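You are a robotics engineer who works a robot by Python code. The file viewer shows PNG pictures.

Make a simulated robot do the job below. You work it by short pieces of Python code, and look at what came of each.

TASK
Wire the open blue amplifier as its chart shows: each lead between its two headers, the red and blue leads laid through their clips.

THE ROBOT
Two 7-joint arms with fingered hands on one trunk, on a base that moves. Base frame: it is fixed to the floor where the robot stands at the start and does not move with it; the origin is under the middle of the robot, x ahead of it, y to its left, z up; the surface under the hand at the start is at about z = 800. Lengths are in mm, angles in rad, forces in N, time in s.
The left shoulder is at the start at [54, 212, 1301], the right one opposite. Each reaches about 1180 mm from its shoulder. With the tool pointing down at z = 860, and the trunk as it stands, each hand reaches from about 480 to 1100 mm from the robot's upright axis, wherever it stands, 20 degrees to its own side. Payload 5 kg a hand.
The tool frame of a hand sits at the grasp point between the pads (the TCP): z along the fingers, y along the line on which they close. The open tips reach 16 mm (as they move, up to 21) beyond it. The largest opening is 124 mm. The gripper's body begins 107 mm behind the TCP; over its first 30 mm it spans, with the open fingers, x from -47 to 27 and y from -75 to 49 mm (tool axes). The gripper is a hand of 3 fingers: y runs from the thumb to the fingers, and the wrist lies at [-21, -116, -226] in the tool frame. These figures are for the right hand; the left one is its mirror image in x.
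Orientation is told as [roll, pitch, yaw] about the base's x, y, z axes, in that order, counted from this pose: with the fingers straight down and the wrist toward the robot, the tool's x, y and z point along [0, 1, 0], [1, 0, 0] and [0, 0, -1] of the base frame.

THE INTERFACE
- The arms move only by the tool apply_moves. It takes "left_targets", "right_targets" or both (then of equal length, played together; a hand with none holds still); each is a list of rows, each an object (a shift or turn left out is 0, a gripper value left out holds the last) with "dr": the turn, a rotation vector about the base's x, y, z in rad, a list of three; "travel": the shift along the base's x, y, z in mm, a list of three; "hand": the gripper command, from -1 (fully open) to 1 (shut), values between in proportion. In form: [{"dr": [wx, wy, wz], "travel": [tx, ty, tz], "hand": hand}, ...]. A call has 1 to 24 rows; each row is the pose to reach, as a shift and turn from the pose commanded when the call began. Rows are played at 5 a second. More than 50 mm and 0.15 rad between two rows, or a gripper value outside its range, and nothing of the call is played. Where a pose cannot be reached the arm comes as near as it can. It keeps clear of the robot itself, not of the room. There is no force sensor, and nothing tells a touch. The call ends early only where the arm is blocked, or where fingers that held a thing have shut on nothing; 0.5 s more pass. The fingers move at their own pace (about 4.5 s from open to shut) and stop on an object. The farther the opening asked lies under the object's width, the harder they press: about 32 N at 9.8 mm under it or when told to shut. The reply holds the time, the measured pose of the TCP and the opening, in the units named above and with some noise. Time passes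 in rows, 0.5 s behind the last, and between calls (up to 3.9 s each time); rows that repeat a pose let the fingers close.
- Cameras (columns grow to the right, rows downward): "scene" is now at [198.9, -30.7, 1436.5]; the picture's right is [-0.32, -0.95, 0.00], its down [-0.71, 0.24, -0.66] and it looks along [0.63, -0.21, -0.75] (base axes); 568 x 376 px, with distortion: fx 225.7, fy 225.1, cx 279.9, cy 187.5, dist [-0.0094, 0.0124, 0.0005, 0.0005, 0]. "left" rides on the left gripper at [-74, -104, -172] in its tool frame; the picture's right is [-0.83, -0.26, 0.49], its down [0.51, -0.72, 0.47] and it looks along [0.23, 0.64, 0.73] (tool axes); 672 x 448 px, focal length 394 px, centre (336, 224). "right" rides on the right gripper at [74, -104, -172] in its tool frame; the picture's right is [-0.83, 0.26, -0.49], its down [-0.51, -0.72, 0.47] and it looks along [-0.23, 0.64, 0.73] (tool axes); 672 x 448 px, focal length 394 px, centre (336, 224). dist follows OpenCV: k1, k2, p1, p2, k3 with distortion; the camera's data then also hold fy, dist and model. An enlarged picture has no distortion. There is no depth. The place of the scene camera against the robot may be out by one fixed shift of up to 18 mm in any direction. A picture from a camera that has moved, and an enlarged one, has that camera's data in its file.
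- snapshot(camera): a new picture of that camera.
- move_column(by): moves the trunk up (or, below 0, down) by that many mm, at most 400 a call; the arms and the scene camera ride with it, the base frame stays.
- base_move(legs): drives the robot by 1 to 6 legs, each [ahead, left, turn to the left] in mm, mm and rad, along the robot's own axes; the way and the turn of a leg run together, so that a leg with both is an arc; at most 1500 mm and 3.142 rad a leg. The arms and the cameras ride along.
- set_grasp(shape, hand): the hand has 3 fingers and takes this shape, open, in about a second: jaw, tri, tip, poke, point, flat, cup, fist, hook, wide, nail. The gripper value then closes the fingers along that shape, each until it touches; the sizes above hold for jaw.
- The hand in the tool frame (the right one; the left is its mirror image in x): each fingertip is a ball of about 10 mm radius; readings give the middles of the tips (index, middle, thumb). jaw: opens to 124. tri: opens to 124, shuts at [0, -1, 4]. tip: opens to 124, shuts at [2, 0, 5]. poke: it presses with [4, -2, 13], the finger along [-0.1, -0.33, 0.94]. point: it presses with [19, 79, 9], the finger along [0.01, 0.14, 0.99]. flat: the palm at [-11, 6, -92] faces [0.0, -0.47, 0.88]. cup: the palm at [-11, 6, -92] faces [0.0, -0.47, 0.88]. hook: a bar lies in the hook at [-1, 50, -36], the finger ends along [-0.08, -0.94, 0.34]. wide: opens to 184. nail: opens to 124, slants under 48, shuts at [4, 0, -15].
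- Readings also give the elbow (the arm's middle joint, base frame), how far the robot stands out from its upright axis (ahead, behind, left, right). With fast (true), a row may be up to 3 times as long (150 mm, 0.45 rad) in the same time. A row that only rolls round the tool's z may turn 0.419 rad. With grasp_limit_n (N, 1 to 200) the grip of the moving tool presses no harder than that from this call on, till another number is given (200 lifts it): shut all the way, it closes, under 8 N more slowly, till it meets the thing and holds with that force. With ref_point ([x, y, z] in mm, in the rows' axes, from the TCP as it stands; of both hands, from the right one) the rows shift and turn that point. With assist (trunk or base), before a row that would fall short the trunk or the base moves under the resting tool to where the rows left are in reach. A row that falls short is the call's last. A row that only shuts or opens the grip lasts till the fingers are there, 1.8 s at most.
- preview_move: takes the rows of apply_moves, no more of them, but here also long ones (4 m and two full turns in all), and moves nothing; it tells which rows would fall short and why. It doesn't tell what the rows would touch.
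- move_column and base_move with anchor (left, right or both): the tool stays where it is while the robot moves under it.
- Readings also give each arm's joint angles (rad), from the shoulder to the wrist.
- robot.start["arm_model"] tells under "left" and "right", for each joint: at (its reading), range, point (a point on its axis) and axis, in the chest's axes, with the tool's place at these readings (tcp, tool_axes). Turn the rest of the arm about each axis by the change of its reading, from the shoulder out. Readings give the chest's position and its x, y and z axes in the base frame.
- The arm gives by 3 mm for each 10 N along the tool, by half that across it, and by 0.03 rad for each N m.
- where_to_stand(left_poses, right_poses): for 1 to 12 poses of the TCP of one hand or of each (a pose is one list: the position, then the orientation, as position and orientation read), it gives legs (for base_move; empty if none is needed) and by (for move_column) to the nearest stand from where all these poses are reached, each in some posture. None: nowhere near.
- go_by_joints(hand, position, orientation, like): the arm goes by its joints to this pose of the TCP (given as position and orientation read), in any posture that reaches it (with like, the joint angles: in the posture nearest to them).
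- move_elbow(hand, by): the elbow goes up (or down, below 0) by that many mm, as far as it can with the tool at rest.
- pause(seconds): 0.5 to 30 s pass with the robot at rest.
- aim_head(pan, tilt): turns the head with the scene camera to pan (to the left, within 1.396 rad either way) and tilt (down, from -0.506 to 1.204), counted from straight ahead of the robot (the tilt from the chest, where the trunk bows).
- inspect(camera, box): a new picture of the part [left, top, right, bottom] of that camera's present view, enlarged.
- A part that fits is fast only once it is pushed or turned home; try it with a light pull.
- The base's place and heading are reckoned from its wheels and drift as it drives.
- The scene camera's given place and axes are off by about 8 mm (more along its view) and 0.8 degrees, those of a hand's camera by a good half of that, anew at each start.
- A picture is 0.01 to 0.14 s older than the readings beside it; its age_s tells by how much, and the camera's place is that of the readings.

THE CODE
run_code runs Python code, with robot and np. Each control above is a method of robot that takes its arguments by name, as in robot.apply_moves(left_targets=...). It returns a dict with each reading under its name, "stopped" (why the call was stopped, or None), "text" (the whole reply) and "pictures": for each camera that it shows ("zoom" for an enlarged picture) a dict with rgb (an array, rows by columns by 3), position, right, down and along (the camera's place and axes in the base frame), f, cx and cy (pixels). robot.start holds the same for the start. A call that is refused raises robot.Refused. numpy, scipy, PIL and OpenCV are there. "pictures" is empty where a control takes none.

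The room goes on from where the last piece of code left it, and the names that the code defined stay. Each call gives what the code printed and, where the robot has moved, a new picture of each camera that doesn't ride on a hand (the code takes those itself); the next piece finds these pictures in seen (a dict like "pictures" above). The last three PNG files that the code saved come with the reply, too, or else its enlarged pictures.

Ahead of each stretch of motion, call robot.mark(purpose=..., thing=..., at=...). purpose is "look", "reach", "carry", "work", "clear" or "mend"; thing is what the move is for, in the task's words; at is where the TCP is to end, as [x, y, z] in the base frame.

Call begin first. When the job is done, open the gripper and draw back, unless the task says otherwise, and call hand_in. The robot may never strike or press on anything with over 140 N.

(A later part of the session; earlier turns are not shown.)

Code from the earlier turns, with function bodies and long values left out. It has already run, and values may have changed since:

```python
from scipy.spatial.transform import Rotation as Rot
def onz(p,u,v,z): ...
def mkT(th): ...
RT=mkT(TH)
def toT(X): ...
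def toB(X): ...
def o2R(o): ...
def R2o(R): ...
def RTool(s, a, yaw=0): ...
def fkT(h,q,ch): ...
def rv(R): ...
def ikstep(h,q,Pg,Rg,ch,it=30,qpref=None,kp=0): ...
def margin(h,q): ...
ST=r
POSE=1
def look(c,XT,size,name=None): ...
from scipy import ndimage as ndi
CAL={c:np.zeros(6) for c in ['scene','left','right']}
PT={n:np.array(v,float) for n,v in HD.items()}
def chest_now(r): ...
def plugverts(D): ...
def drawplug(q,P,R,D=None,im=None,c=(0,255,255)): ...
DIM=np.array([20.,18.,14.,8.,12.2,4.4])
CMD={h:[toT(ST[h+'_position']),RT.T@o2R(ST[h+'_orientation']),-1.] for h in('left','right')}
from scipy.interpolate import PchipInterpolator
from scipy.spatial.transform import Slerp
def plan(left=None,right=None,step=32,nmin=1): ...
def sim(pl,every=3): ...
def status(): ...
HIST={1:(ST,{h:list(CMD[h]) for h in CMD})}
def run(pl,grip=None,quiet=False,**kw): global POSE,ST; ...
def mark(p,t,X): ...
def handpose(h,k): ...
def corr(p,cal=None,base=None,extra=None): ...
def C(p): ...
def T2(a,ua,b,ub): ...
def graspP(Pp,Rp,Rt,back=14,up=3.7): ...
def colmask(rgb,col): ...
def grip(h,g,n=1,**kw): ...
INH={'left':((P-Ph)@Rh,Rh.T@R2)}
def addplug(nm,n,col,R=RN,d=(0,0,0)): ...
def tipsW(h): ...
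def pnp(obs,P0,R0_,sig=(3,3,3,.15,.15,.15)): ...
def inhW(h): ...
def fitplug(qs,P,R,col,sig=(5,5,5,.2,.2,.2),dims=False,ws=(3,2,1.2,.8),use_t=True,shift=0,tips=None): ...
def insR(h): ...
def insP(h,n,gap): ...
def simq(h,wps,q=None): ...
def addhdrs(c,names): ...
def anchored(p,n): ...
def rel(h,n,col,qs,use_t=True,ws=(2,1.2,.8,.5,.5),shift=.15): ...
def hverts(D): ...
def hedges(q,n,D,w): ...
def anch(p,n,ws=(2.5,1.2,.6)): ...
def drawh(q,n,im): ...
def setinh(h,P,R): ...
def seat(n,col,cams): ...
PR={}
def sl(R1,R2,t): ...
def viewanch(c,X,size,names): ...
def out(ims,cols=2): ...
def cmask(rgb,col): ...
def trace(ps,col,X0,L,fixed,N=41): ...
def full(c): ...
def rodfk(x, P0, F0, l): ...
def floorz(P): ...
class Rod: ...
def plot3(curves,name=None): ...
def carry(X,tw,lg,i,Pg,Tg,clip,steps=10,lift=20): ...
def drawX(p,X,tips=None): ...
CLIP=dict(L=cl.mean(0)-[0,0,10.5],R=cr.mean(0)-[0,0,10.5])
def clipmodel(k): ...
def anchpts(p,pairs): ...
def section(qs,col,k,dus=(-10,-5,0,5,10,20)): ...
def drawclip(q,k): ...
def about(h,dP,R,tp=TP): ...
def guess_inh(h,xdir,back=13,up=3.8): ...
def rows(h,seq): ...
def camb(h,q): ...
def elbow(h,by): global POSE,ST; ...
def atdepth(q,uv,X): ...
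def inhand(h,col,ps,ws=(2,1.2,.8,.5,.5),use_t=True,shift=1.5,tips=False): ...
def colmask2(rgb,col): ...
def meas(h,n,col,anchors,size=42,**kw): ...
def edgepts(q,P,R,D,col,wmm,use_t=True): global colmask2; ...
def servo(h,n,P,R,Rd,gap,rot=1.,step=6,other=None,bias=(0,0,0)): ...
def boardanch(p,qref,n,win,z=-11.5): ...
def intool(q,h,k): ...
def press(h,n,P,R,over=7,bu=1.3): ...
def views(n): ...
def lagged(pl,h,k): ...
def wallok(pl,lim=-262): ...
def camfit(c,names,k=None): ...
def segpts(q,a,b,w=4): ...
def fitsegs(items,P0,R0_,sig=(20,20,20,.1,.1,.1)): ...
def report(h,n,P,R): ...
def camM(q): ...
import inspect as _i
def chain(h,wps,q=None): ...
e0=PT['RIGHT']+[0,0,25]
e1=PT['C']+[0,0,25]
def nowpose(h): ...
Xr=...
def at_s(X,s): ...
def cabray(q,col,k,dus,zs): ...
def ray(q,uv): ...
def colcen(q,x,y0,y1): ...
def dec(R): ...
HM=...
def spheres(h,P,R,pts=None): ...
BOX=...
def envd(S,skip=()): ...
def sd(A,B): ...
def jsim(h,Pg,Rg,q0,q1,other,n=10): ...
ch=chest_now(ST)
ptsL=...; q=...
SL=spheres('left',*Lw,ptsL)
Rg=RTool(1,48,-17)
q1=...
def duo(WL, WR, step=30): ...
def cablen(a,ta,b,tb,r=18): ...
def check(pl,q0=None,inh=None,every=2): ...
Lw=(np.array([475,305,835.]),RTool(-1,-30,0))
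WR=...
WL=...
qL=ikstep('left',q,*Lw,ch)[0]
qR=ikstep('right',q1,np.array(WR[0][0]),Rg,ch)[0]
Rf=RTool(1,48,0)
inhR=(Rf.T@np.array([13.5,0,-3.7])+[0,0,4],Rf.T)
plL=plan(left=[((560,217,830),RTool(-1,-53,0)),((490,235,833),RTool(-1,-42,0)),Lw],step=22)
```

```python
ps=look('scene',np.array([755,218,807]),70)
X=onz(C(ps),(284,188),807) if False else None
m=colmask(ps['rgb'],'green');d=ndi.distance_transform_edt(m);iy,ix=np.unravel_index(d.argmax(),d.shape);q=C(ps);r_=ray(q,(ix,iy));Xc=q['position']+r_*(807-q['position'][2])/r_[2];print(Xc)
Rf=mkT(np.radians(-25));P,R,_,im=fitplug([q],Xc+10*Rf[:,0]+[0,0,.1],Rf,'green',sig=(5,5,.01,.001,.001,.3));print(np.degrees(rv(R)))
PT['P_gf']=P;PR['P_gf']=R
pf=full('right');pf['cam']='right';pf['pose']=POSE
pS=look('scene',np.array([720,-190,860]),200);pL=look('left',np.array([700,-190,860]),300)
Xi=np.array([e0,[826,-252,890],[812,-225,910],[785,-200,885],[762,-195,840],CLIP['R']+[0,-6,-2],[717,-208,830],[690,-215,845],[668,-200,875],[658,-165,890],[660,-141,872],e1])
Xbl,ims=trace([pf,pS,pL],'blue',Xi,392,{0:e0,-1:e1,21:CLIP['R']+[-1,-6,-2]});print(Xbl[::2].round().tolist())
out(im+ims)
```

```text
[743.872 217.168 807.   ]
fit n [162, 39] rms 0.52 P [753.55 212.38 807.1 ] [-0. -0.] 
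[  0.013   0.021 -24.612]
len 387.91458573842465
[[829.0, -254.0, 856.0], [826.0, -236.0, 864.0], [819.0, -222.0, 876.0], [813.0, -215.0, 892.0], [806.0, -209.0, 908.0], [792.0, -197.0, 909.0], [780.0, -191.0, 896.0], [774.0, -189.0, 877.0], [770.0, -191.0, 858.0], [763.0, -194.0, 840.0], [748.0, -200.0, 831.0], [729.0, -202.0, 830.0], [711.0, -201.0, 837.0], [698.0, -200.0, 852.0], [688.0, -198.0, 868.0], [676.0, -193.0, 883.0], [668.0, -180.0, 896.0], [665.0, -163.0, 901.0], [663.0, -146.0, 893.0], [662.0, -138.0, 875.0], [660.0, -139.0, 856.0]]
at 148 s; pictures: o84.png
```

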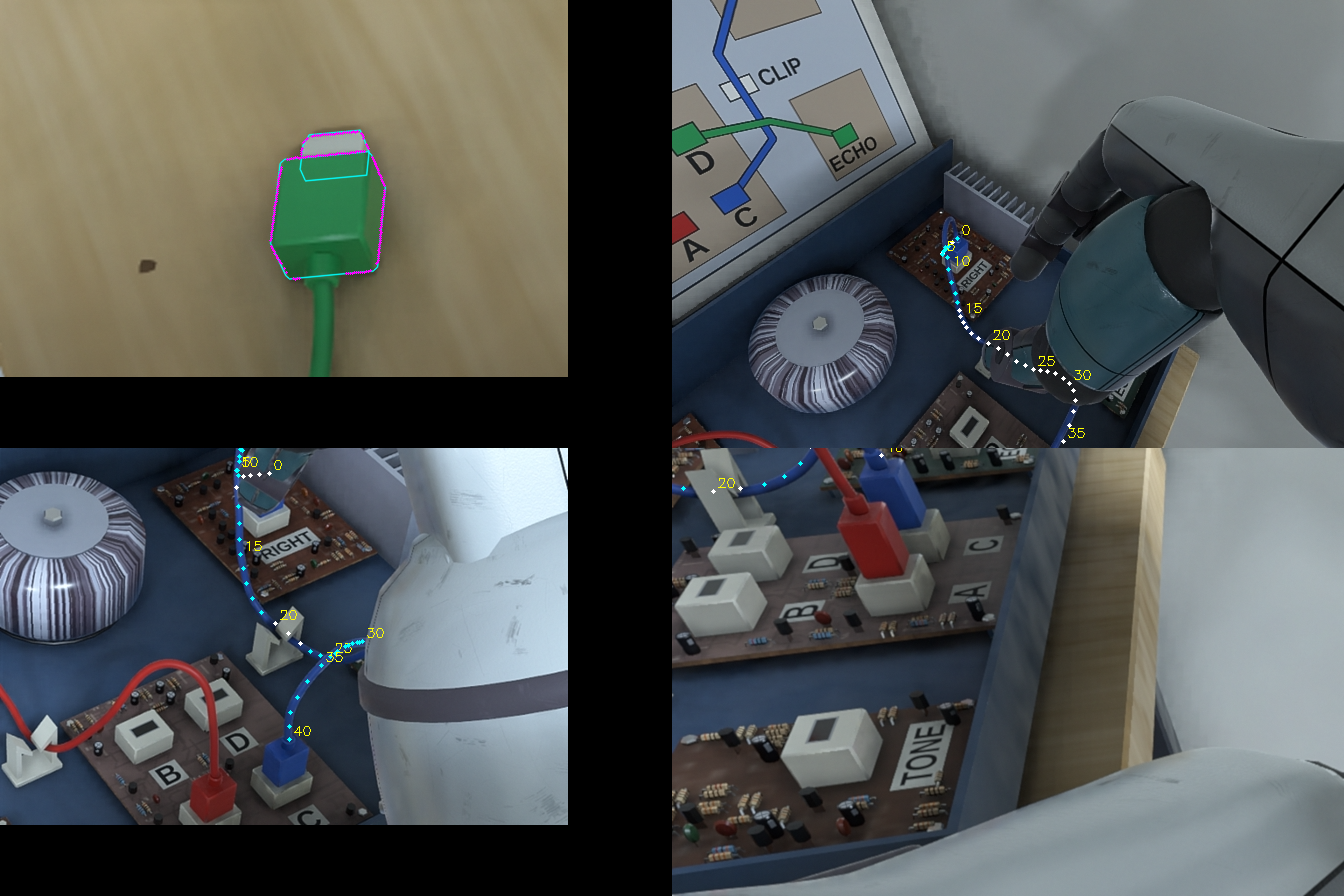

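```python
Rg=RTool(1,49,-24.6);Gf=graspP(PT['P_gf'],PR['P_gf'],Rg,back=13.5);print(Gf)
ch=chest_now(ST);ptsL=fkT('left',ST['left_joint angles'],ch)[2];SL=spheres('left',*CMD['left'][:2],ptsL)
for Pq in(Gf,Gf+[-22,-8,95]):
    q1,e,pts=ikstep('right',np.array([0.5,0.42,-0.7,2.16,0.5,-1.11,-1.03]),Pq,Rg,ch);S=spheres('right',Pq,Rg,pts);print(q1.round(2),e,pts[3].round(),envd(S[45:]),sd(S,SL))
jsim('right',None,None,ST['right_joint angles'],q1,SL)
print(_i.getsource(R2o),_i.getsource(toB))
```

```text
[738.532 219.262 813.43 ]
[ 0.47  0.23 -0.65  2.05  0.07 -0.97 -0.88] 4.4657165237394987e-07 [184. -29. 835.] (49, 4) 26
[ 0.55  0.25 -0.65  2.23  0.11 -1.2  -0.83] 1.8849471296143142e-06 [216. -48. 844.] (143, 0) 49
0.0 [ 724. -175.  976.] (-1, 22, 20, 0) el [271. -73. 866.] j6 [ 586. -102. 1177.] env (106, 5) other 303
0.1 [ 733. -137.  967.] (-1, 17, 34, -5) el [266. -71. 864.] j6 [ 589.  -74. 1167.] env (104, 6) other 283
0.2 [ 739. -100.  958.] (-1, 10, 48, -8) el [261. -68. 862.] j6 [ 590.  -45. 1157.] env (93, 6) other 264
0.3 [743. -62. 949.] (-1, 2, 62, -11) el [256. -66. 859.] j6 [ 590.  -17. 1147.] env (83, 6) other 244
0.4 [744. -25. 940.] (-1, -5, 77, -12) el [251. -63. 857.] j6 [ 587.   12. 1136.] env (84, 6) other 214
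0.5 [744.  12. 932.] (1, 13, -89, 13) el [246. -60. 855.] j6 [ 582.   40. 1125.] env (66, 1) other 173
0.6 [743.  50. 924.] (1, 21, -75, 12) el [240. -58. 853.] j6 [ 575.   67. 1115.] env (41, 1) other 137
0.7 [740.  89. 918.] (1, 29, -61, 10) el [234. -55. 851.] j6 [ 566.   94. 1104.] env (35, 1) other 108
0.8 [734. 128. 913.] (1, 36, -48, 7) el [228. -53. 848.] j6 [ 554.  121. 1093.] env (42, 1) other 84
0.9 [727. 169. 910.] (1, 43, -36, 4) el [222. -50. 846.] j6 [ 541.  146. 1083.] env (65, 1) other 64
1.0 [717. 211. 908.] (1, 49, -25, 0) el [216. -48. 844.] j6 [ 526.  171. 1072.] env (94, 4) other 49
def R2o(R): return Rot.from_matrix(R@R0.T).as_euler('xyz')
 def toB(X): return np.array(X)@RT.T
at 148 s; pictures: none, as the robot has not moved
```

```python
def gojoints(h,P,R,q):
    global ST,POSE
    ST=robot.go_by_joints(hand=h,position=toB(P).tolist(),orientation=R2o(RT@R).tolist(),like=[float(x) for x in q]);POSE+=1
    CMD[h][0],CMD[h][1]=np.array(P,float),R;HIST[POSE]=(ST,{k:list(CMD[k]) for k in CMD});print(ST['stopped']);status()
print(np.abs(RT.T@o2R(R2o(RT@Rg))-Rg).max())
mark('reach','green lead',Gf)
gojoints('right',Pq,Rg,q1)
pg=look('right',PT['P_gf']-[6,0,0],60);ps=look('scene',PT['P_gf']-[6,0,0],70)
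out([drawplug(C(pg),PT['P_gf'],PR['P_gf']),drawplug(C(ps),PT['P_gf'],PR['P_gf']),full('right'),look('scene',np.array([700,-200,850]),200)])
```

```text
1.1102230246251565e-16
None
left P [475.3 304.4 836.7] err [ 0.3 -0.6  1.7] [-3.  2. -3.] w 18.2 q [ 0.46  0.71 -0.48  2.19  1.44 -1.49 -0.35] el [344. 765. 933.] j6 [ 608.  420. 1021.] tips [-2.8, 16.4, 4.2] [-3.3, -16.8, 2.9]
right P [716.  212.3 906.9] err [-0.6  1.  -1.5] [-2. -2.  2.] w 31.0 q [ 0.85  0.52 -1.    2.23  0.11 -1.15 -0.39] el [ 297. -179.  928.] j6 [ 525.  171. 1073.] tips [2.6, 26.1, 5.4] [0.6, -28.4, 4.5]
t 150.5 chest [ 154.  283. 1309.] POSE 83
at 151 s; pictures: scene, o85.png
```

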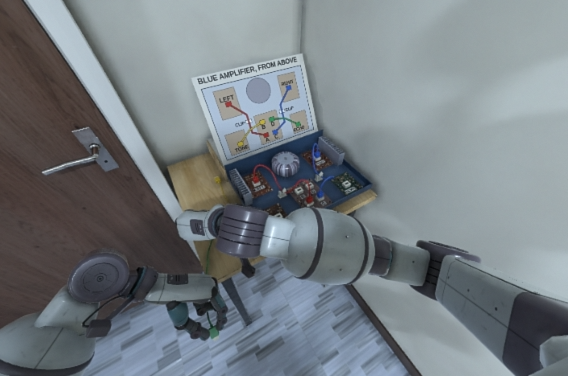

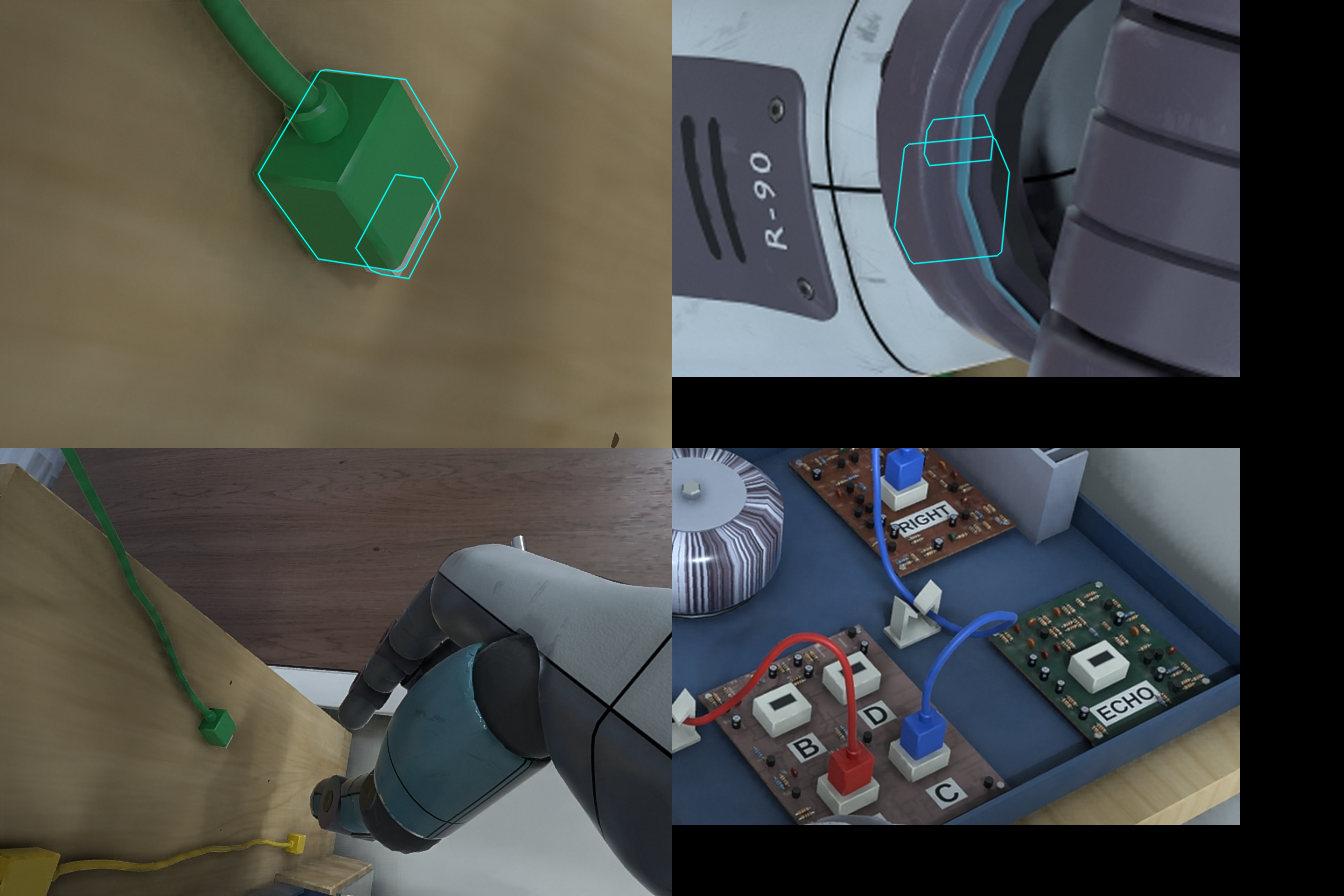

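```python
Rg=RTool(1,48,-24.6);Gf=graspP(PT['P_gf'],PR['P_gf'],Rg,back=13.5)
pl=plan(right=[(Gf+[-2,-1,35],Rg),(Gf+[0,0,6],Rg)],step=20);check(pl,inh={'left':INH['left'],'right':inhR})
if wallok(pl):run(pl)
pg=look('right',PT['P_gf']-[6,0,0],60);ps=look('scene',PT['P_gf']-[6,0,0],70)
P,R,_,im=fitplug([C(pg)],PT['P_gf'],PR['P_gf'],'green',sig=(1,1,1,.001,.001,.02));print([((t-P)@R).round(1) for t in tipsW('right')])
out([im[0],ps,full('left')])
```

```text
0   l[475 305 835] m0.32 el[342 766 932] env(79, 4) r[722 213 898] m0.31 el[ 295 -177  927] env(84, 4) gap 42 cable 257
2   l[475 305 835] m0.32 el[342 766 932] env(79, 4) r[736 218 852] m0.40 el[ 288 -167  918] env(37, 4) gap 27 cable 263
4   l[475 305 835] m0.32 el[342 766 932] env(79, 4) r[739 219 819] m0.46 el[ 278 -163  911] env(5, 4) gap 26 cable 268
min v elbow, wrist [-177.  -68.]
left P [475.4 304.4 836.7] err [ 0.4 -0.6  1.7] [-3.  2. -3.] w 18.8 q [ 0.46  0.71 -0.48  2.19  1.44 -1.49 -0.35] el [344. 765. 933.] j6 [ 608.  420. 1022.] tips [-2.8, 16.4, 4.2] [-3.3, -16.8, 2.9]
right P [740.2 218.8 817.9] err [ 1.6 -0.5 -1.6] [-3. -2. -3.] w 31.0 q [ 0.78  0.49 -1.02  2.05  0.03 -0.97 -0.38] el [ 275. -162.  907.] j6 [551. 178. 986.] tips [2.6, 26.1, 5.4] [0.6, -28.4, 4.5]
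t 151.9 chest [ 154.  283. 1309.] POSE 84
fit n [146, 0] rms 0.5 P [754.94 211.67 806.66] [ 0. -0.] 
[array([-14. ,  26.4,   5.7]), array([-13.5, -28.1,   7.8])]
at 152 s; pictures: scene, o86.png
```

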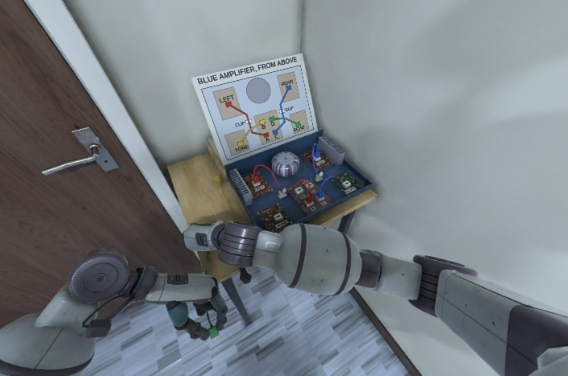

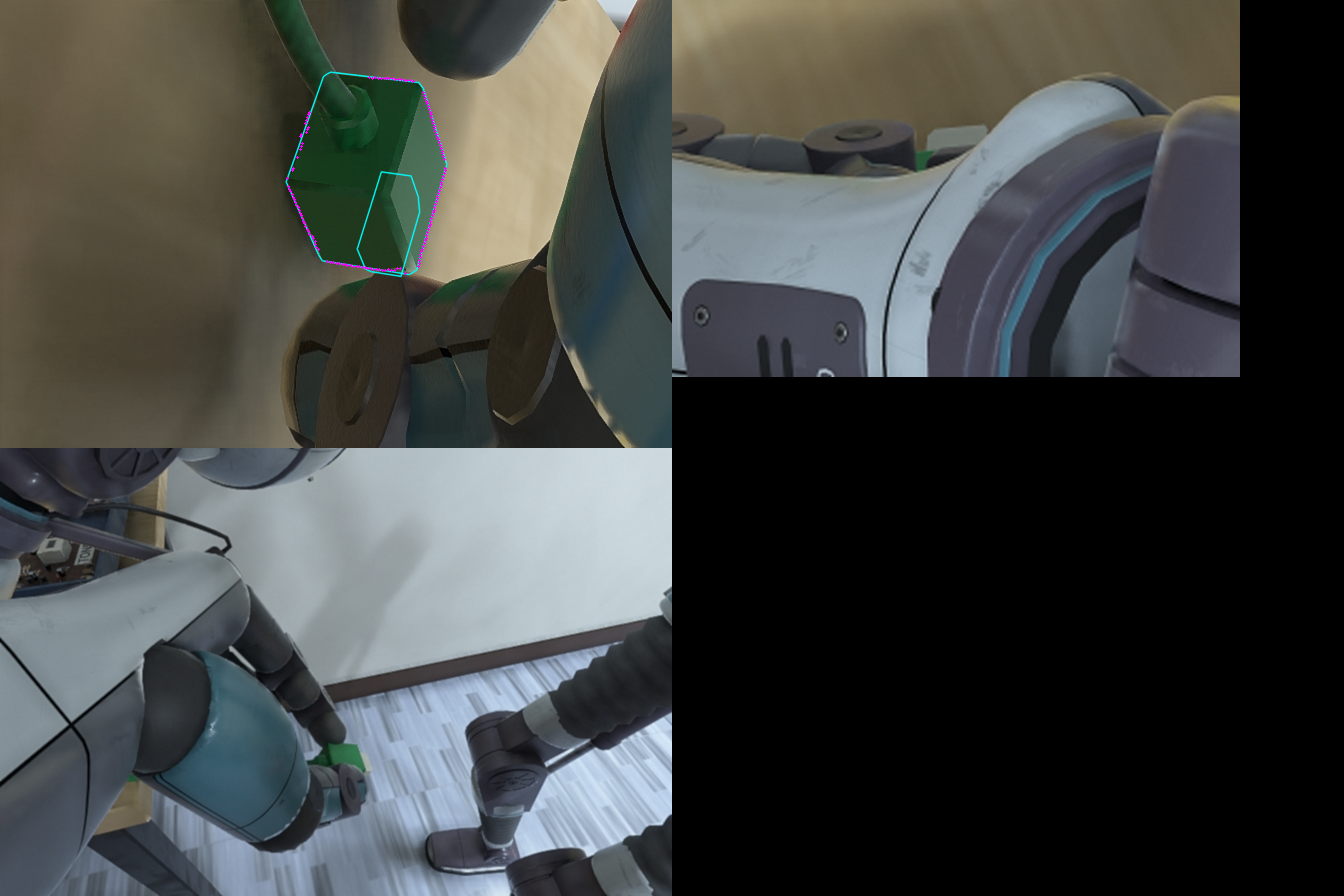

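```python
run(plan(right=[(CMD['right'][0]+[0,0,-4],None)]),quiet=True);print(toT(ST['right_position']))
grip('right',1.0,2)
setinh('right',P,R)
pg=look('right',PT['P_gf']-[6,0,0],50)
im=inhand('right','green',[pg],use_t=False);print(dec(insR('right')))
out(im+[pg])
```

```text
[739.602 218.654 815.7  ]
left P [475.  303.4 836.6] err [-0.  -1.6  1.6] [-3.  2. -3.] w 18.8 q [ 0.46  0.71 -0.48  2.19  1.44 -1.49 -0.35] el [344. 765. 933.] j6 [ 607.  420. 1020.] tips [-2.8, 16.4, 4.2] [-3.3, -16.8, 2.9]
right P [739.  219.8 818.1] err [0.4 0.6 2.6] [ 0. -5. -1.] w 8.8 q [ 0.78  0.49 -1.02  2.05  0.03 -0.96 -0.38] el [ 275. -159.  907.] j6 [551. 177. 983.] tips [2.8, 15.5, 6.4] [-2.0, -14.4, 2.7]
t 154.1 chest [ 154.  283. 1309.] POSE 86
fit n [11, 0] rms 0.31 P [754.8  212.36 806.58] [0. 0.] 
right inh [-3.05 -0.19 20.71] axis [-0.716 -0.013  0.698] wide [0.058 0.995 0.078] [array([-14.4,  14.8,   7.6]), array([-13.1, -15.5,  10.7])]
(-1, 46, -6, -1)
at 154 s; pictures: scene, o87.png
```

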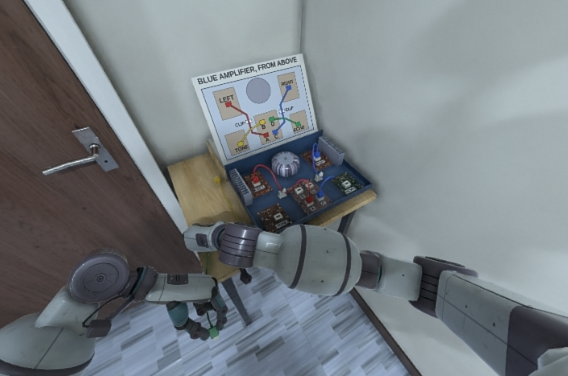

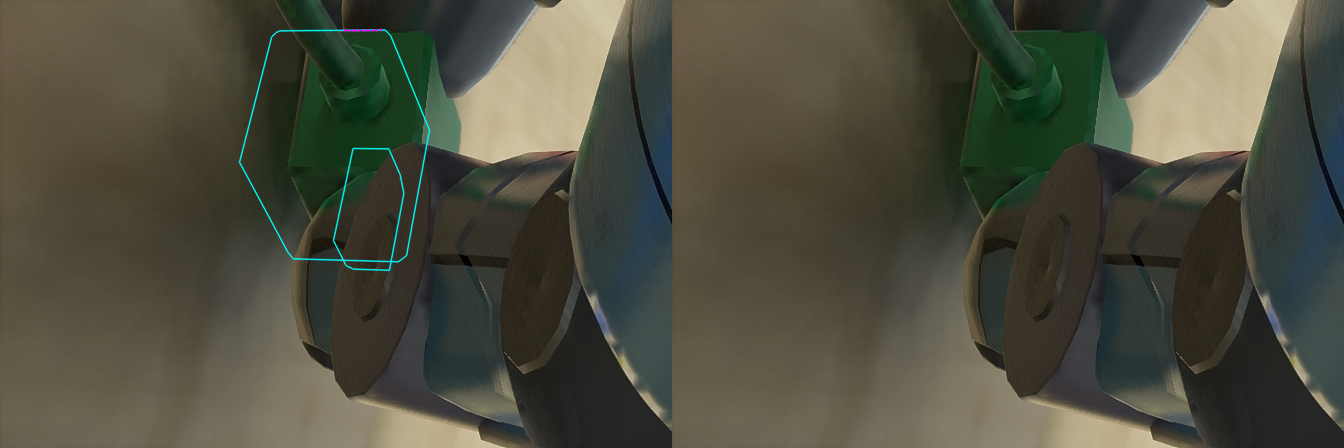

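```python
guess_inh('right',PR['P_gf'][:,0],13.8,4.8)
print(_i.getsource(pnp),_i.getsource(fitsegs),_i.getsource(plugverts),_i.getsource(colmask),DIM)
im=inhand('right','green',[pg],use_t=False);print(dec(insR('right')))
def br(p,g=.55):
    a=p['rgb'] if isinstance(p,dict) else p;return (255*(a/255.)**g).astype(np.uint8)
out([br(im[0]),br(pg)])
```

```text
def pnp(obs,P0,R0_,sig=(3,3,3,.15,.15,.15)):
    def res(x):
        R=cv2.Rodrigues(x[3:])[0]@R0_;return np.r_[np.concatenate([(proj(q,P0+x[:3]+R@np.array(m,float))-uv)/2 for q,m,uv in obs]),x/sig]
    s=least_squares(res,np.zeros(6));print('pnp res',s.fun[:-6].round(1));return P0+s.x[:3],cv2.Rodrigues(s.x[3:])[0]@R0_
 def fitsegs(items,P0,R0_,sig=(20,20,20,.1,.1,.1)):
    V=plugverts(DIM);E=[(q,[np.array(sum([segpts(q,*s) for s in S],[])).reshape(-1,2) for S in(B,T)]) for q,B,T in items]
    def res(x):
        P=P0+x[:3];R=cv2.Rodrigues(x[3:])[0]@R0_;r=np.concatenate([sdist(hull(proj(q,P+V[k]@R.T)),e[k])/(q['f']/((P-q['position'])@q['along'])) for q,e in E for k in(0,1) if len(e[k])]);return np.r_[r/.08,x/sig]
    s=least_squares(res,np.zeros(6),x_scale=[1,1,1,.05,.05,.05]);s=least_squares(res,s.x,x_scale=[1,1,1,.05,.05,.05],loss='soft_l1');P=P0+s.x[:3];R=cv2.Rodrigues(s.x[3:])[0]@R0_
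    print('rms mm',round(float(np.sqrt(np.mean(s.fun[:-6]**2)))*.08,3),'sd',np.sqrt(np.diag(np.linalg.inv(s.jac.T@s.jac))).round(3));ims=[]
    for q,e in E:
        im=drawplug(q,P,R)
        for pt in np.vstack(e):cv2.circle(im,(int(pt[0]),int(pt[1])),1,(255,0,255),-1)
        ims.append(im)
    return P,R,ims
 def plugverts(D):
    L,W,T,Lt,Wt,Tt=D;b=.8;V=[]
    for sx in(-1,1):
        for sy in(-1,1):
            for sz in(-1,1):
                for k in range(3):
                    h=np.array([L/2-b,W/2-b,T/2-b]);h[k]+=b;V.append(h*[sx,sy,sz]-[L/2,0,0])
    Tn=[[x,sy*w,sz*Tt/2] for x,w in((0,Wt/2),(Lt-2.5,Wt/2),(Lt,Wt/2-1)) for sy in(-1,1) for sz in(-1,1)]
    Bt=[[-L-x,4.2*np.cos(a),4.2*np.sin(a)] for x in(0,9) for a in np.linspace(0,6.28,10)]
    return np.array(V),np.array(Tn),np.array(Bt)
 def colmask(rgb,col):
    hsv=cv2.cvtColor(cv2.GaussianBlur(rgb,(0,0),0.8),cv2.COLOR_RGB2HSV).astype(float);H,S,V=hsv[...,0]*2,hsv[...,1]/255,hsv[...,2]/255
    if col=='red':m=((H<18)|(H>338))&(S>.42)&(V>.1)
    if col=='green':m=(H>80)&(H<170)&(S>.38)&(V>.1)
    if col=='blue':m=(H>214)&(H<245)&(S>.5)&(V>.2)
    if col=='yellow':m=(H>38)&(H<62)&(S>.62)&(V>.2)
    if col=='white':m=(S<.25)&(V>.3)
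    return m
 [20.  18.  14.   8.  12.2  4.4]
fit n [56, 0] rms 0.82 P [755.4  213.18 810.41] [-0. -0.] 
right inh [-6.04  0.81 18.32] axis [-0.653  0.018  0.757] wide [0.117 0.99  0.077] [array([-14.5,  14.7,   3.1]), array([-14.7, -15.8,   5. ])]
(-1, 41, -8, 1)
at 154 s; pictures: o88.png
```

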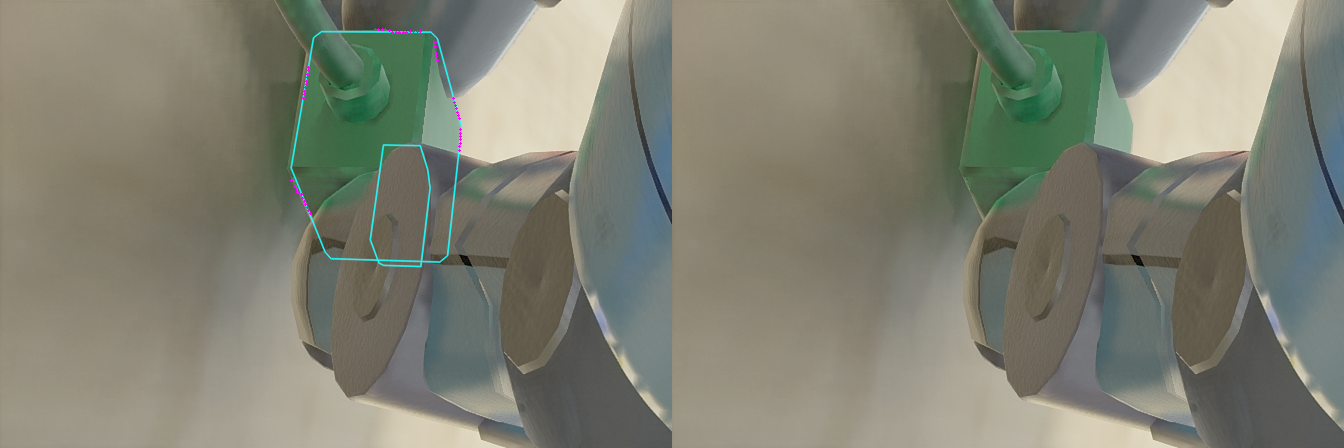

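```python
Re=RTool(-1,42,-4);Pe=PT['ECHO']+[0,0,30]-Re@INH['right'][0];print(Pe)
WR=[tuple(CMD['right'][:2]),((727,217,860),Rg),((712,120,965),RTool(1,21,-69)),((695,-40,990),RTool(-1,2,66)),((668,-185,968),RTool(-1,25,22)),(Pe+[2,6,40],sl(RTool(-1,25,22),Re,.85)),(Pe,Re)]
WL=[tuple(CMD['left'][:2]),((495,318,872),RTool(-1,-25,0)),((572,285,950),RTool(-1,-5,0)),((660,160,985),RTool(-1,8,0)),((728,0,985),RTool(-1,15,0)),((738,-75,958),RTool(-1,15,0)),((738,-95,950),RTool(-1,15,0))]
pl=duo(WL,WR,34);check(pl);print(len(pl['left']))
idx=np.unique(np.linspace(0,len(pl['left'])-1,24).round().astype(int));print(robot.preview_move(**{h+'_targets':rows(h,[s[i] for i in idx]) for h,s in pl.items()})['text'])
for h in pl:print(h,[min(sd(spheres(h,P,R),np.c_[X,np.full(len(X),2)]) for P,R in pl[h]) for X in(Xr,Xbl)],[round(min(np.linalg.norm(X-(P+R@(INH[h][0]+6*INH[h][1][:,0])),axis=1).min() for P,R in pl[h])) for X in(Xr,Xbl)])
```

```text
[ 651.438 -255.521  878.716]
0   l[482 310 848] m0.30 el[347 770 938] env(86, 4) r[734 219 831] m0.43 el[ 278 -164  912] env(16, 4) gap 28 cable 262
2   l[506 317 887] m0.24 el[368 776 951] env(107, 4) r[724 213 879] m0.34 el[ 289 -156  912] env(65, 4) gap 24 cable 235
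4   l[527 312 912] m0.21 el[388 771 955] env(115, 4) r[719 193 915] m0.30 el[ 303 -133  905] env(90, 1) gap 14 cable 221
6   l[546 302 931] m0.19 el[407 761 957] env(124, 4) r[716 164 943] m0.28 el[ 317 -116  903] env(90, 1) gap 14 cable 217
8   l[565 289 946] m0.17 el[426 748 958] env(133, 4) r[713 130 961] m0.28 el[ 329 -103  903] env(88, 1) gap 27 cable 219
10   l[588 271 959] m0.19 el[448 728 958] env(144, 4) r[709  95 972] m0.20 el[324 -97 898] env(92, 1) gap 34 cable 220
12   l[612 240 972] m0.22 el[477 694 957] env(157, 4) r[705  52 981] m0.15 el[312 -96 892] env(102, 1) gap 41 cable 221
14   l[637 200 981] m0.28 el[505 655 957] env(157, 0) r[700   5 988] m0.11 el[301 -95 886] env(123, 1) gap 50 cable 222
16   l[660 160 985] m0.33 el[525 618 959] env(145, 0) r[695 -40 990] m0.08 el[294 -89 881] env(142, 6) gap 62 cable 225
18   l[682 118 985] m0.42 el[542 580 962] env(125, 1) r[688 -82 988] m0.13 el[269 -80 869] env(140, 0) gap 68 cable 226
20   l[704  72 985] m0.48 el[558 539 969] env(111, 1) r[ 681 -123  982] m0.18 el[248 -65 858] env(135, 0) gap 74 cable 228
22   l[721  26 985] m0.51 el[569 500 977] env(106, 1) r[ 673 -162  974] m0.24 el[232 -44 848] env(117, 5) gap 78 cable 231
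24   l[731 -16 983] m0.54 el[575 464 984] env(115, 1) r[ 665 -200  963] m0.25 el[216 -17 838] env(82, 5) gap 81 cable 237
26   l[737 -55 967] m0.51 el[574 433 986] env(107, 6) r[ 657 -237  938] m0.27 el[190  20 829] env(51, 5) gap 84 cable 245
28   l[738 -88 953] m0.45 el[571 407 988] env(93, 6) r[ 652 -254  895] m0.33 el[167  65 823] env(36, 5) gap 73 cable 242
29   l[738 -95 950] m0.44 el[570 402 989] env(91, 6) r[ 651 -256  879] m0.35 el[160  75 823] env(33, 0) gap 69 cable 242
30
every row is in reach
left fingertips at the last pose, as now bent (base frame): [[658.0, -349.0, 945.0], [659.0, -330.0, 1023.0], [669.0, -317.0, 946.0]]
right fingertips at the last pose, as now bent (base frame): [[530.0, -474.0, 876.0], [484.0, -431.0, 920.0], [537.0, -443.0, 875.0]]
left [44, 82] [46, 96]
right [57, 33] [51, 45]
at 154 s; pictures: scene
```

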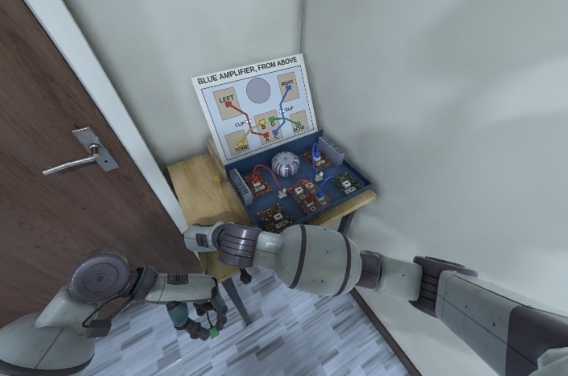

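```python
WL[1]=((495,330,866),RTool(-1,-25,0));WL[2]=((568,305,940),RTool(-1,-5,0));WL[3]=((660,168,982),RTool(-1,8,0))
pl=duo(WL,WR,42);check(pl,every=3);print(len(pl['left']))
mark('carry','green lead',Pe)
k=15
if wallok(pl):
    okk=run({h:s[:k] for h,s in pl.items()})
Pp,Rp=inhW('right');Pl,Rl=inhW('left')
pa=[look('right',Pp-6*Rp[:,0],50),look('left',Pp-4*Rp[:,0],60),look('scene',Pp-4*Rp[:,0],60),look('left',Pl-6*Rl[:,0],50),look('scene',Pl-4*Rl[:,0],60),full('left')]
out(pa)
```

```text
0   l[483 317 848] m0.30 el[345 776 941] env(85, 4) r[733 219 834] m0.42 el[ 278 -165  912] env(19, 4) gap 35 cable 262
3   l[523 326 899] m0.22 el[373 785 960] env(109, 4) r[720 197 910] m0.30 el[ 301 -136  906] env(91, 1) gap 29 cable 230
6   l[555 312 931] m0.17 el[402 772 963] env(121, 4) r[714 142 956] m0.28 el[ 325 -107  903] env(89, 1) gap 41 cable 234
9   l[596 277 957] m0.19 el[446 733 960] env(143, 4) r[707  75 977] m0.17 el[318 -97 895] env(97, 1) gap 56 cable 239
12   l[644 198 979] m0.28 el[505 654 957] env(154, 0) r[699 -10 989] m0.10 el[299 -94 885] env(132, 1) gap 63 cable 233
15   l[685 117 984] m0.42 el[542 578 962] env(122, 1) r[688 -87 987] m0.13 el[266 -79 868] env(140, 0) gap 73 cable 231
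18   l[721  29 985] m0.51 el[567 502 975] env(106, 1) r[ 673 -160  975] m0.24 el[233 -46 848] env(119, 5) gap 78 cable 232
21   l[736 -46 971] m0.52 el[574 440 985] env(112, 6) r[ 658 -229  945] m0.26 el[195   9 831] env(58, 5) gap 84 cable 244
24   l[738 -95 950] m0.44 el[569 401 988] env(91, 6) r[ 651 -256  879] m0.35 el[160  75 823] env(33, 0) gap 69 cable 242
25
min v elbow, wrist [-167. -166.]
left P [670.7 146.2 982.5] err [-0.9  0.8 -0.3] [-1.  1. -0.] w 15.5 q [ 1.    0.43 -0.68  2.15  0.96 -1.56 -0.31] el [531. 603. 955.] j6 [ 657.  262. 1208.] tips [-5.5, 16.2, 4.6] [-2.0, -16.7, 4.1]
right P [690.8 -59.6 990.8] err [-1.   2.2  1.4] [ 3. -1. -4.] w 9.5 q [ 0.7   0.26 -0.11  2.26  0.09 -1.92  0.53] el [282. -83. 876.] j6 [ 566.  -36. 1212.] tips [7.4, 14.6, 5.9] [0.5, -15.9, 3.4]
t 157.8 chest [ 155.  285. 1308.] POSE 87
at 158 s; pictures: scene, o89.png
```

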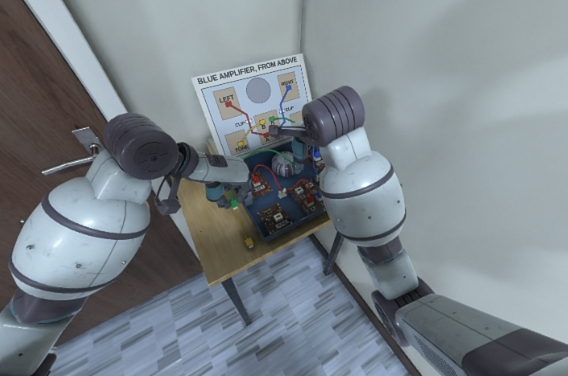

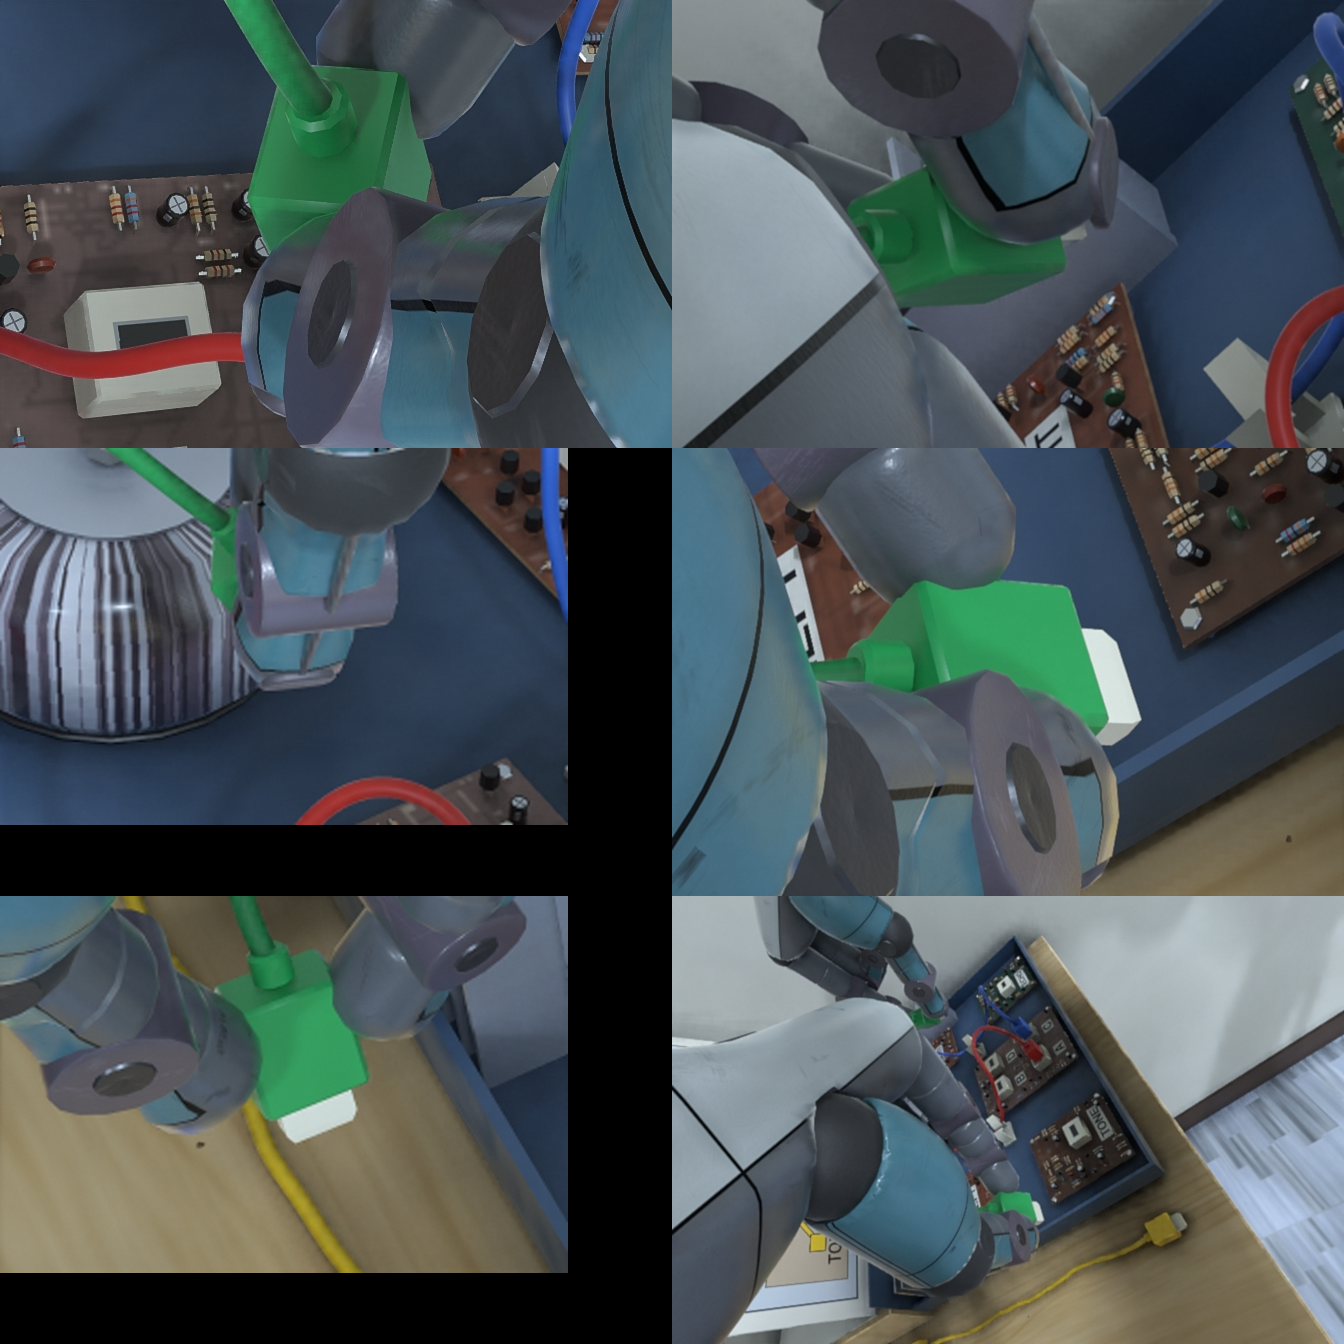

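```python
iml=inhand('left','green',[pa[3],pa[4]]);print(dec(insR('left')))
Ph,Rh=handpose('right',POSE);qr=corr(pa[0],CAL);ql=C(pa[1])
# corners: x=-20 rear, y +index side, z +top (side away from the table)
P,R=pnp([(qr,(-19.6,8.6,6.6),(402,74)),(qr,(-19.6,-8.6,-6.6),(250,198)),(qr,(-.4,8.6,6.6),(431,168)),(qr,(-19.6,8.6,-6.6),(283,65)),(ql,(-.4,8.6,6.6),(391,271)),(ql,(-.4,8.6,-6.6),(310,302))],Pp,Rp)
setinh('right',P,R)
imr=inhand('right','green',[pa[0],pa[1],pa[2]],use_t=False,ws=(1.2,.8,.5,.5));print(dec(insR('right')))
out(imr+iml)
```

```text
fit n [72, 35, 89, 39] rms 0.41 P [668.74 146.3  962.64] [ 0.   0.  -0.2 -0.3] 
left inh [-5.46 -0.7  19.54] axis [-0.502 -0.041  0.864] wide [-0.027  0.999  0.032] [array([-13.6,  16.4,   7.4]), array([-14.4, -16.6,   4.9])]
(-1, 30, 0, -2)
pnp res [  1.9   7.5  -2.3  -2.9  -3.7   4.7   7.5   0.4 -28.8 -12.   19.3  19.8]
fit n [67, 0, 1, 0, 2, 0] rms 0.75 P [692.64 -66.64 964.89] [-0.   0.  -1.1 -2.2  0.3 -0. ] 
right inh [-7.49  4.66 25.41] axis [-0.712  0.012  0.702] wide [0.051 0.998 0.034] [array([-24.2,  10. ,   4.1]), array([-21.4, -20.9,   8.8])]
(-1, 45, -4, 1)
at 158 s; pictures: o90.png
```

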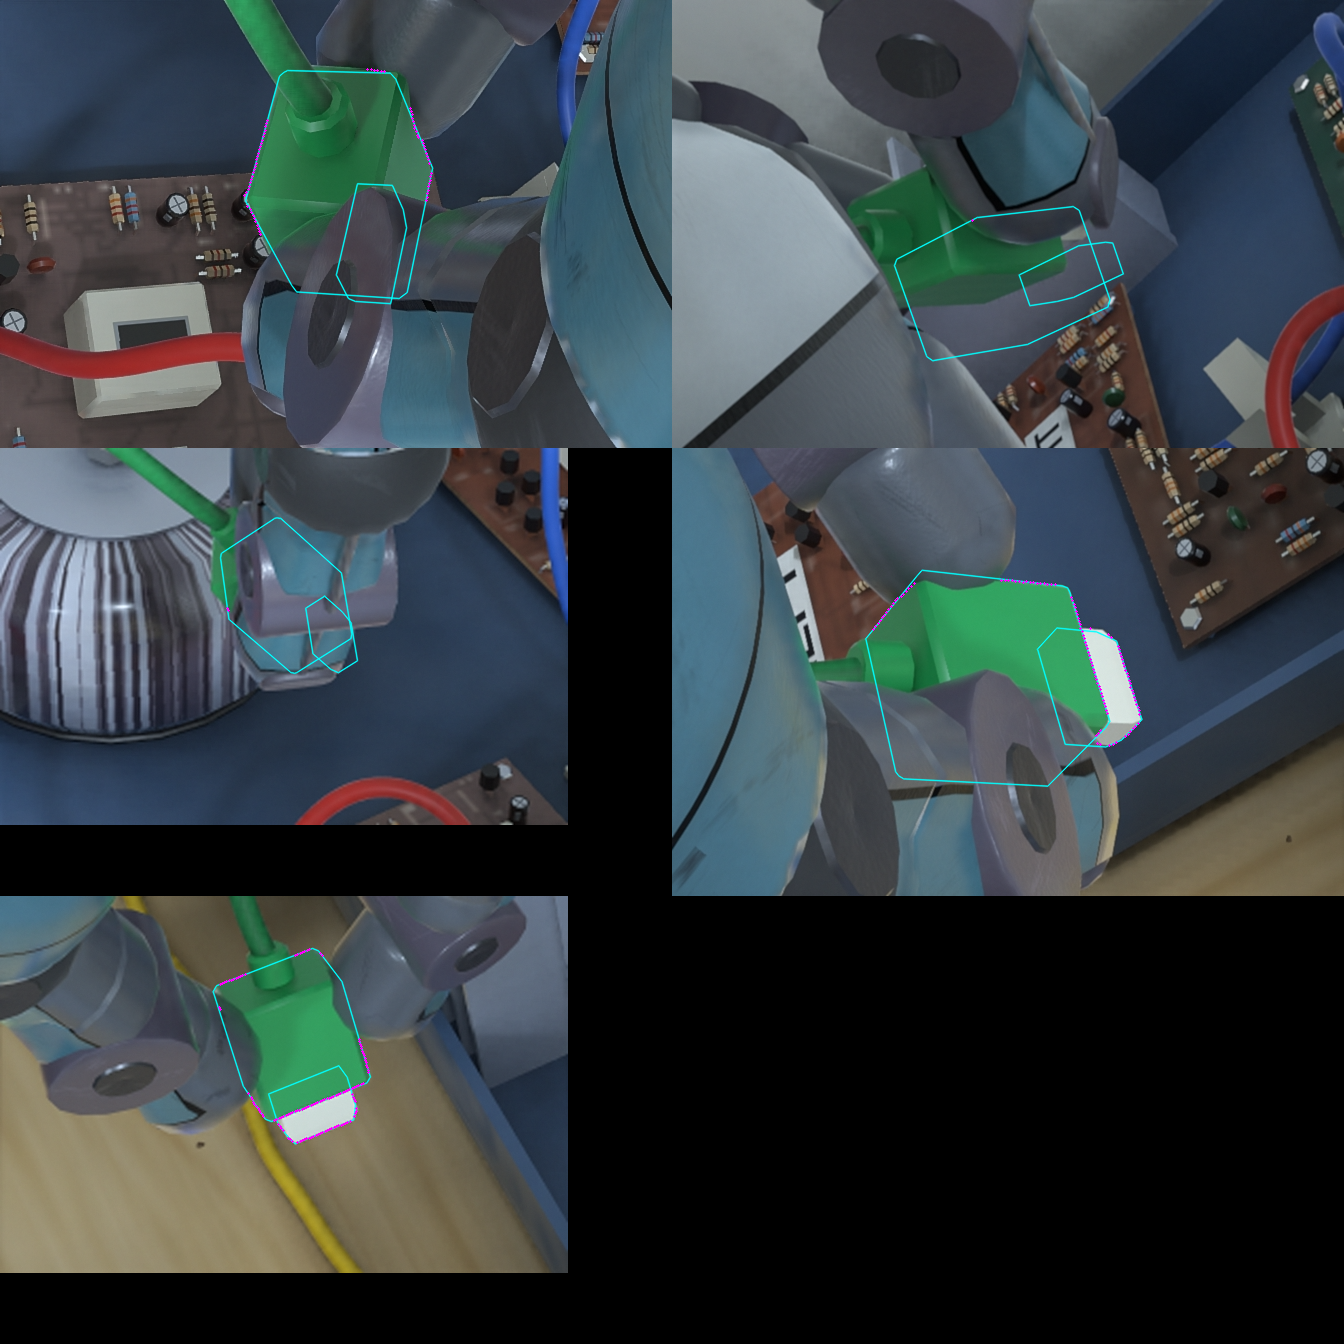

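```python
P,R=pnp([(qr,(-19.6,8.6,6.6),(402,74)),(qr,(-19.6,-8.6,-6.6),(250,198)),(qr,(-.4,8.6,6.6),(431,168)),(qr,(-19.6,8.6,-6.6),(283,65)),(ql,(-.4,-8.6,-6.6),(391,271)),(ql,(-.4,8.6,-6.6),(310,302))],Pp,Rp)
setinh('right',P,R)
imr=inhand('right','green',[pa[0],pa[1],pa[2]],use_t=False,ws=(2,1.2,.8,.5,.5));print(dec(insR('right')))
out(imr)
```

```text
pnp res [ 1.4 -0.3 -2.5  0.8 -1.5 -1.4  2.  -2.8  4.1 -2.6 -0.2  0.5]
fit n [78, 0, 90, 0, 25, 0] rms 0.62 P [690.17 -61.58 972.13] [-0.  -0.   1.3  0.4  1.1  1.2] 
right inh [-3.72  0.1  18.41] axis [-0.644 -0.001  0.765] wide [0.011 1.    0.011] [array([-16.7,  14.5,  -0.2]), array([-14.2, -16.1,   6.2])]
(-1, 40, -1, 0)
at 158 s; pictures: o91.png
```

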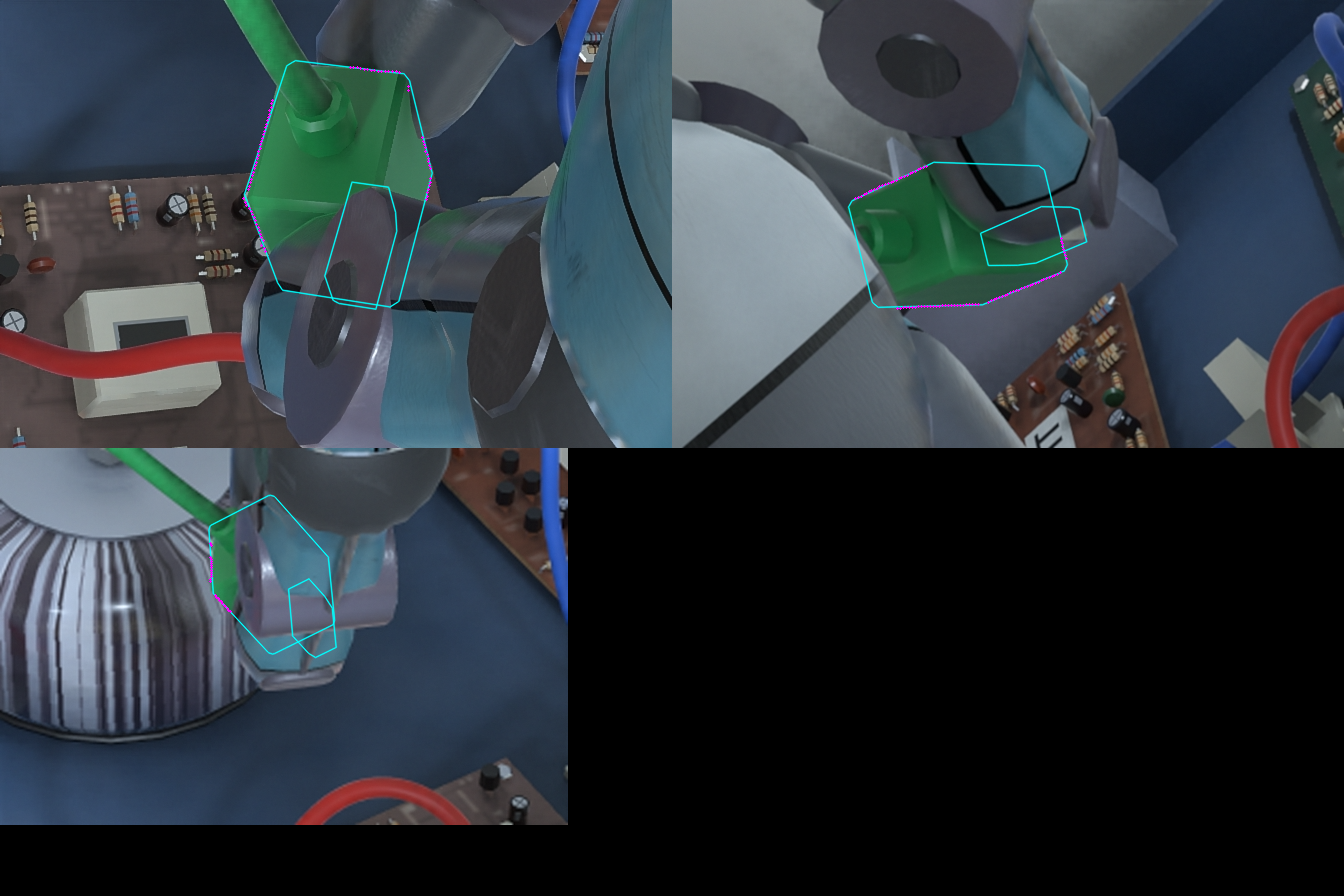

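```python
Re=insR('right');Pe=insP('right','ECHO',27);print(Pe)
WR=[tuple(CMD['right'][:2]),((668,-185,968),RTool(-1,25,22)),(Pe+[2,6,40],sl(RTool(-1,25,22),Re,.85)),(Pe,Re)]
WL=[tuple(CMD['left'][:2]),((722,5,982),RTool(-1,15,0)),((738,-75,958),RTool(-1,18,0)),((738,-100,948),RTool(-1,20,0))]
pl=duo(WL,WR,34);check(pl,every=3)
mark('carry','green lead',insP('right','ECHO',0))
if wallok(pl):run(pl)
X=PT['ECHO']+[0,0,18]
out([look('right',X,70),look('left',X,90),look('scene',X,120),full('right')])
```

```text
[ 650.13  -256.545  874.536]
0   l[676 136 983] m0.38 el[536 596 958] env(128, 1) r[690 -70 989] m0.11 el[277 -81 871] env(142, 0) gap 73 cable 231
3   l[702  71 983] m0.48 el[557 538 965] env(110, 1) r[ 680 -129  983] m0.19 el[248 -59 855] env(135, 0) gap 77 cable 232
6   l[723   0 982] m0.53 el[571 478 977] env(110, 1) r[ 667 -190  966] m0.25 el[225 -23 841] env(90, 5) gap 81 cable 237
9   l[738 -73 959] m0.48 el[571 423 984] env(99, 6) r[ 652 -250  917] m0.29 el[180  38 825] env(39, 5) gap 77 cable 245
11   l[ 738 -100  948] m0.44 el[568 403 984] env(89, 6) r[ 650 -257  875] m0.35 el[160  67 822] env(28, 0) gap 61 cable 239
min v elbow, wrist [ -81. -172.]
left P [736.3 -99.8 947.2] err [-1.7  0.2 -0.8] [ 3. -1.  5.] w 13.3 q [ 1.21  0.07 -0.98  1.66  0.63 -1.32 -0.32] el [578. 412. 996.] j6 [ 680.   16. 1168.] tips [-2.1, 15.4, 4.9] [-0.3, -15.8, 3.3]
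right P [ 650.6 -258.2  872.4] err [ 0.4 -1.7 -2.1] [3. 1. 2.] w 9.4 q [ 0.3   0.22  0.18  2.16 -0.24 -1.34  1.51] el [107. -34. 834.] j6 [ 492. -138. 1033.] tips [1.7, 14.9, 5.9] [1.4, -17.1, 3.4]
t 161.1 chest [ 154.  284. 1309.] POSE 88
at 161 s; pictures: scene, o92.png
```

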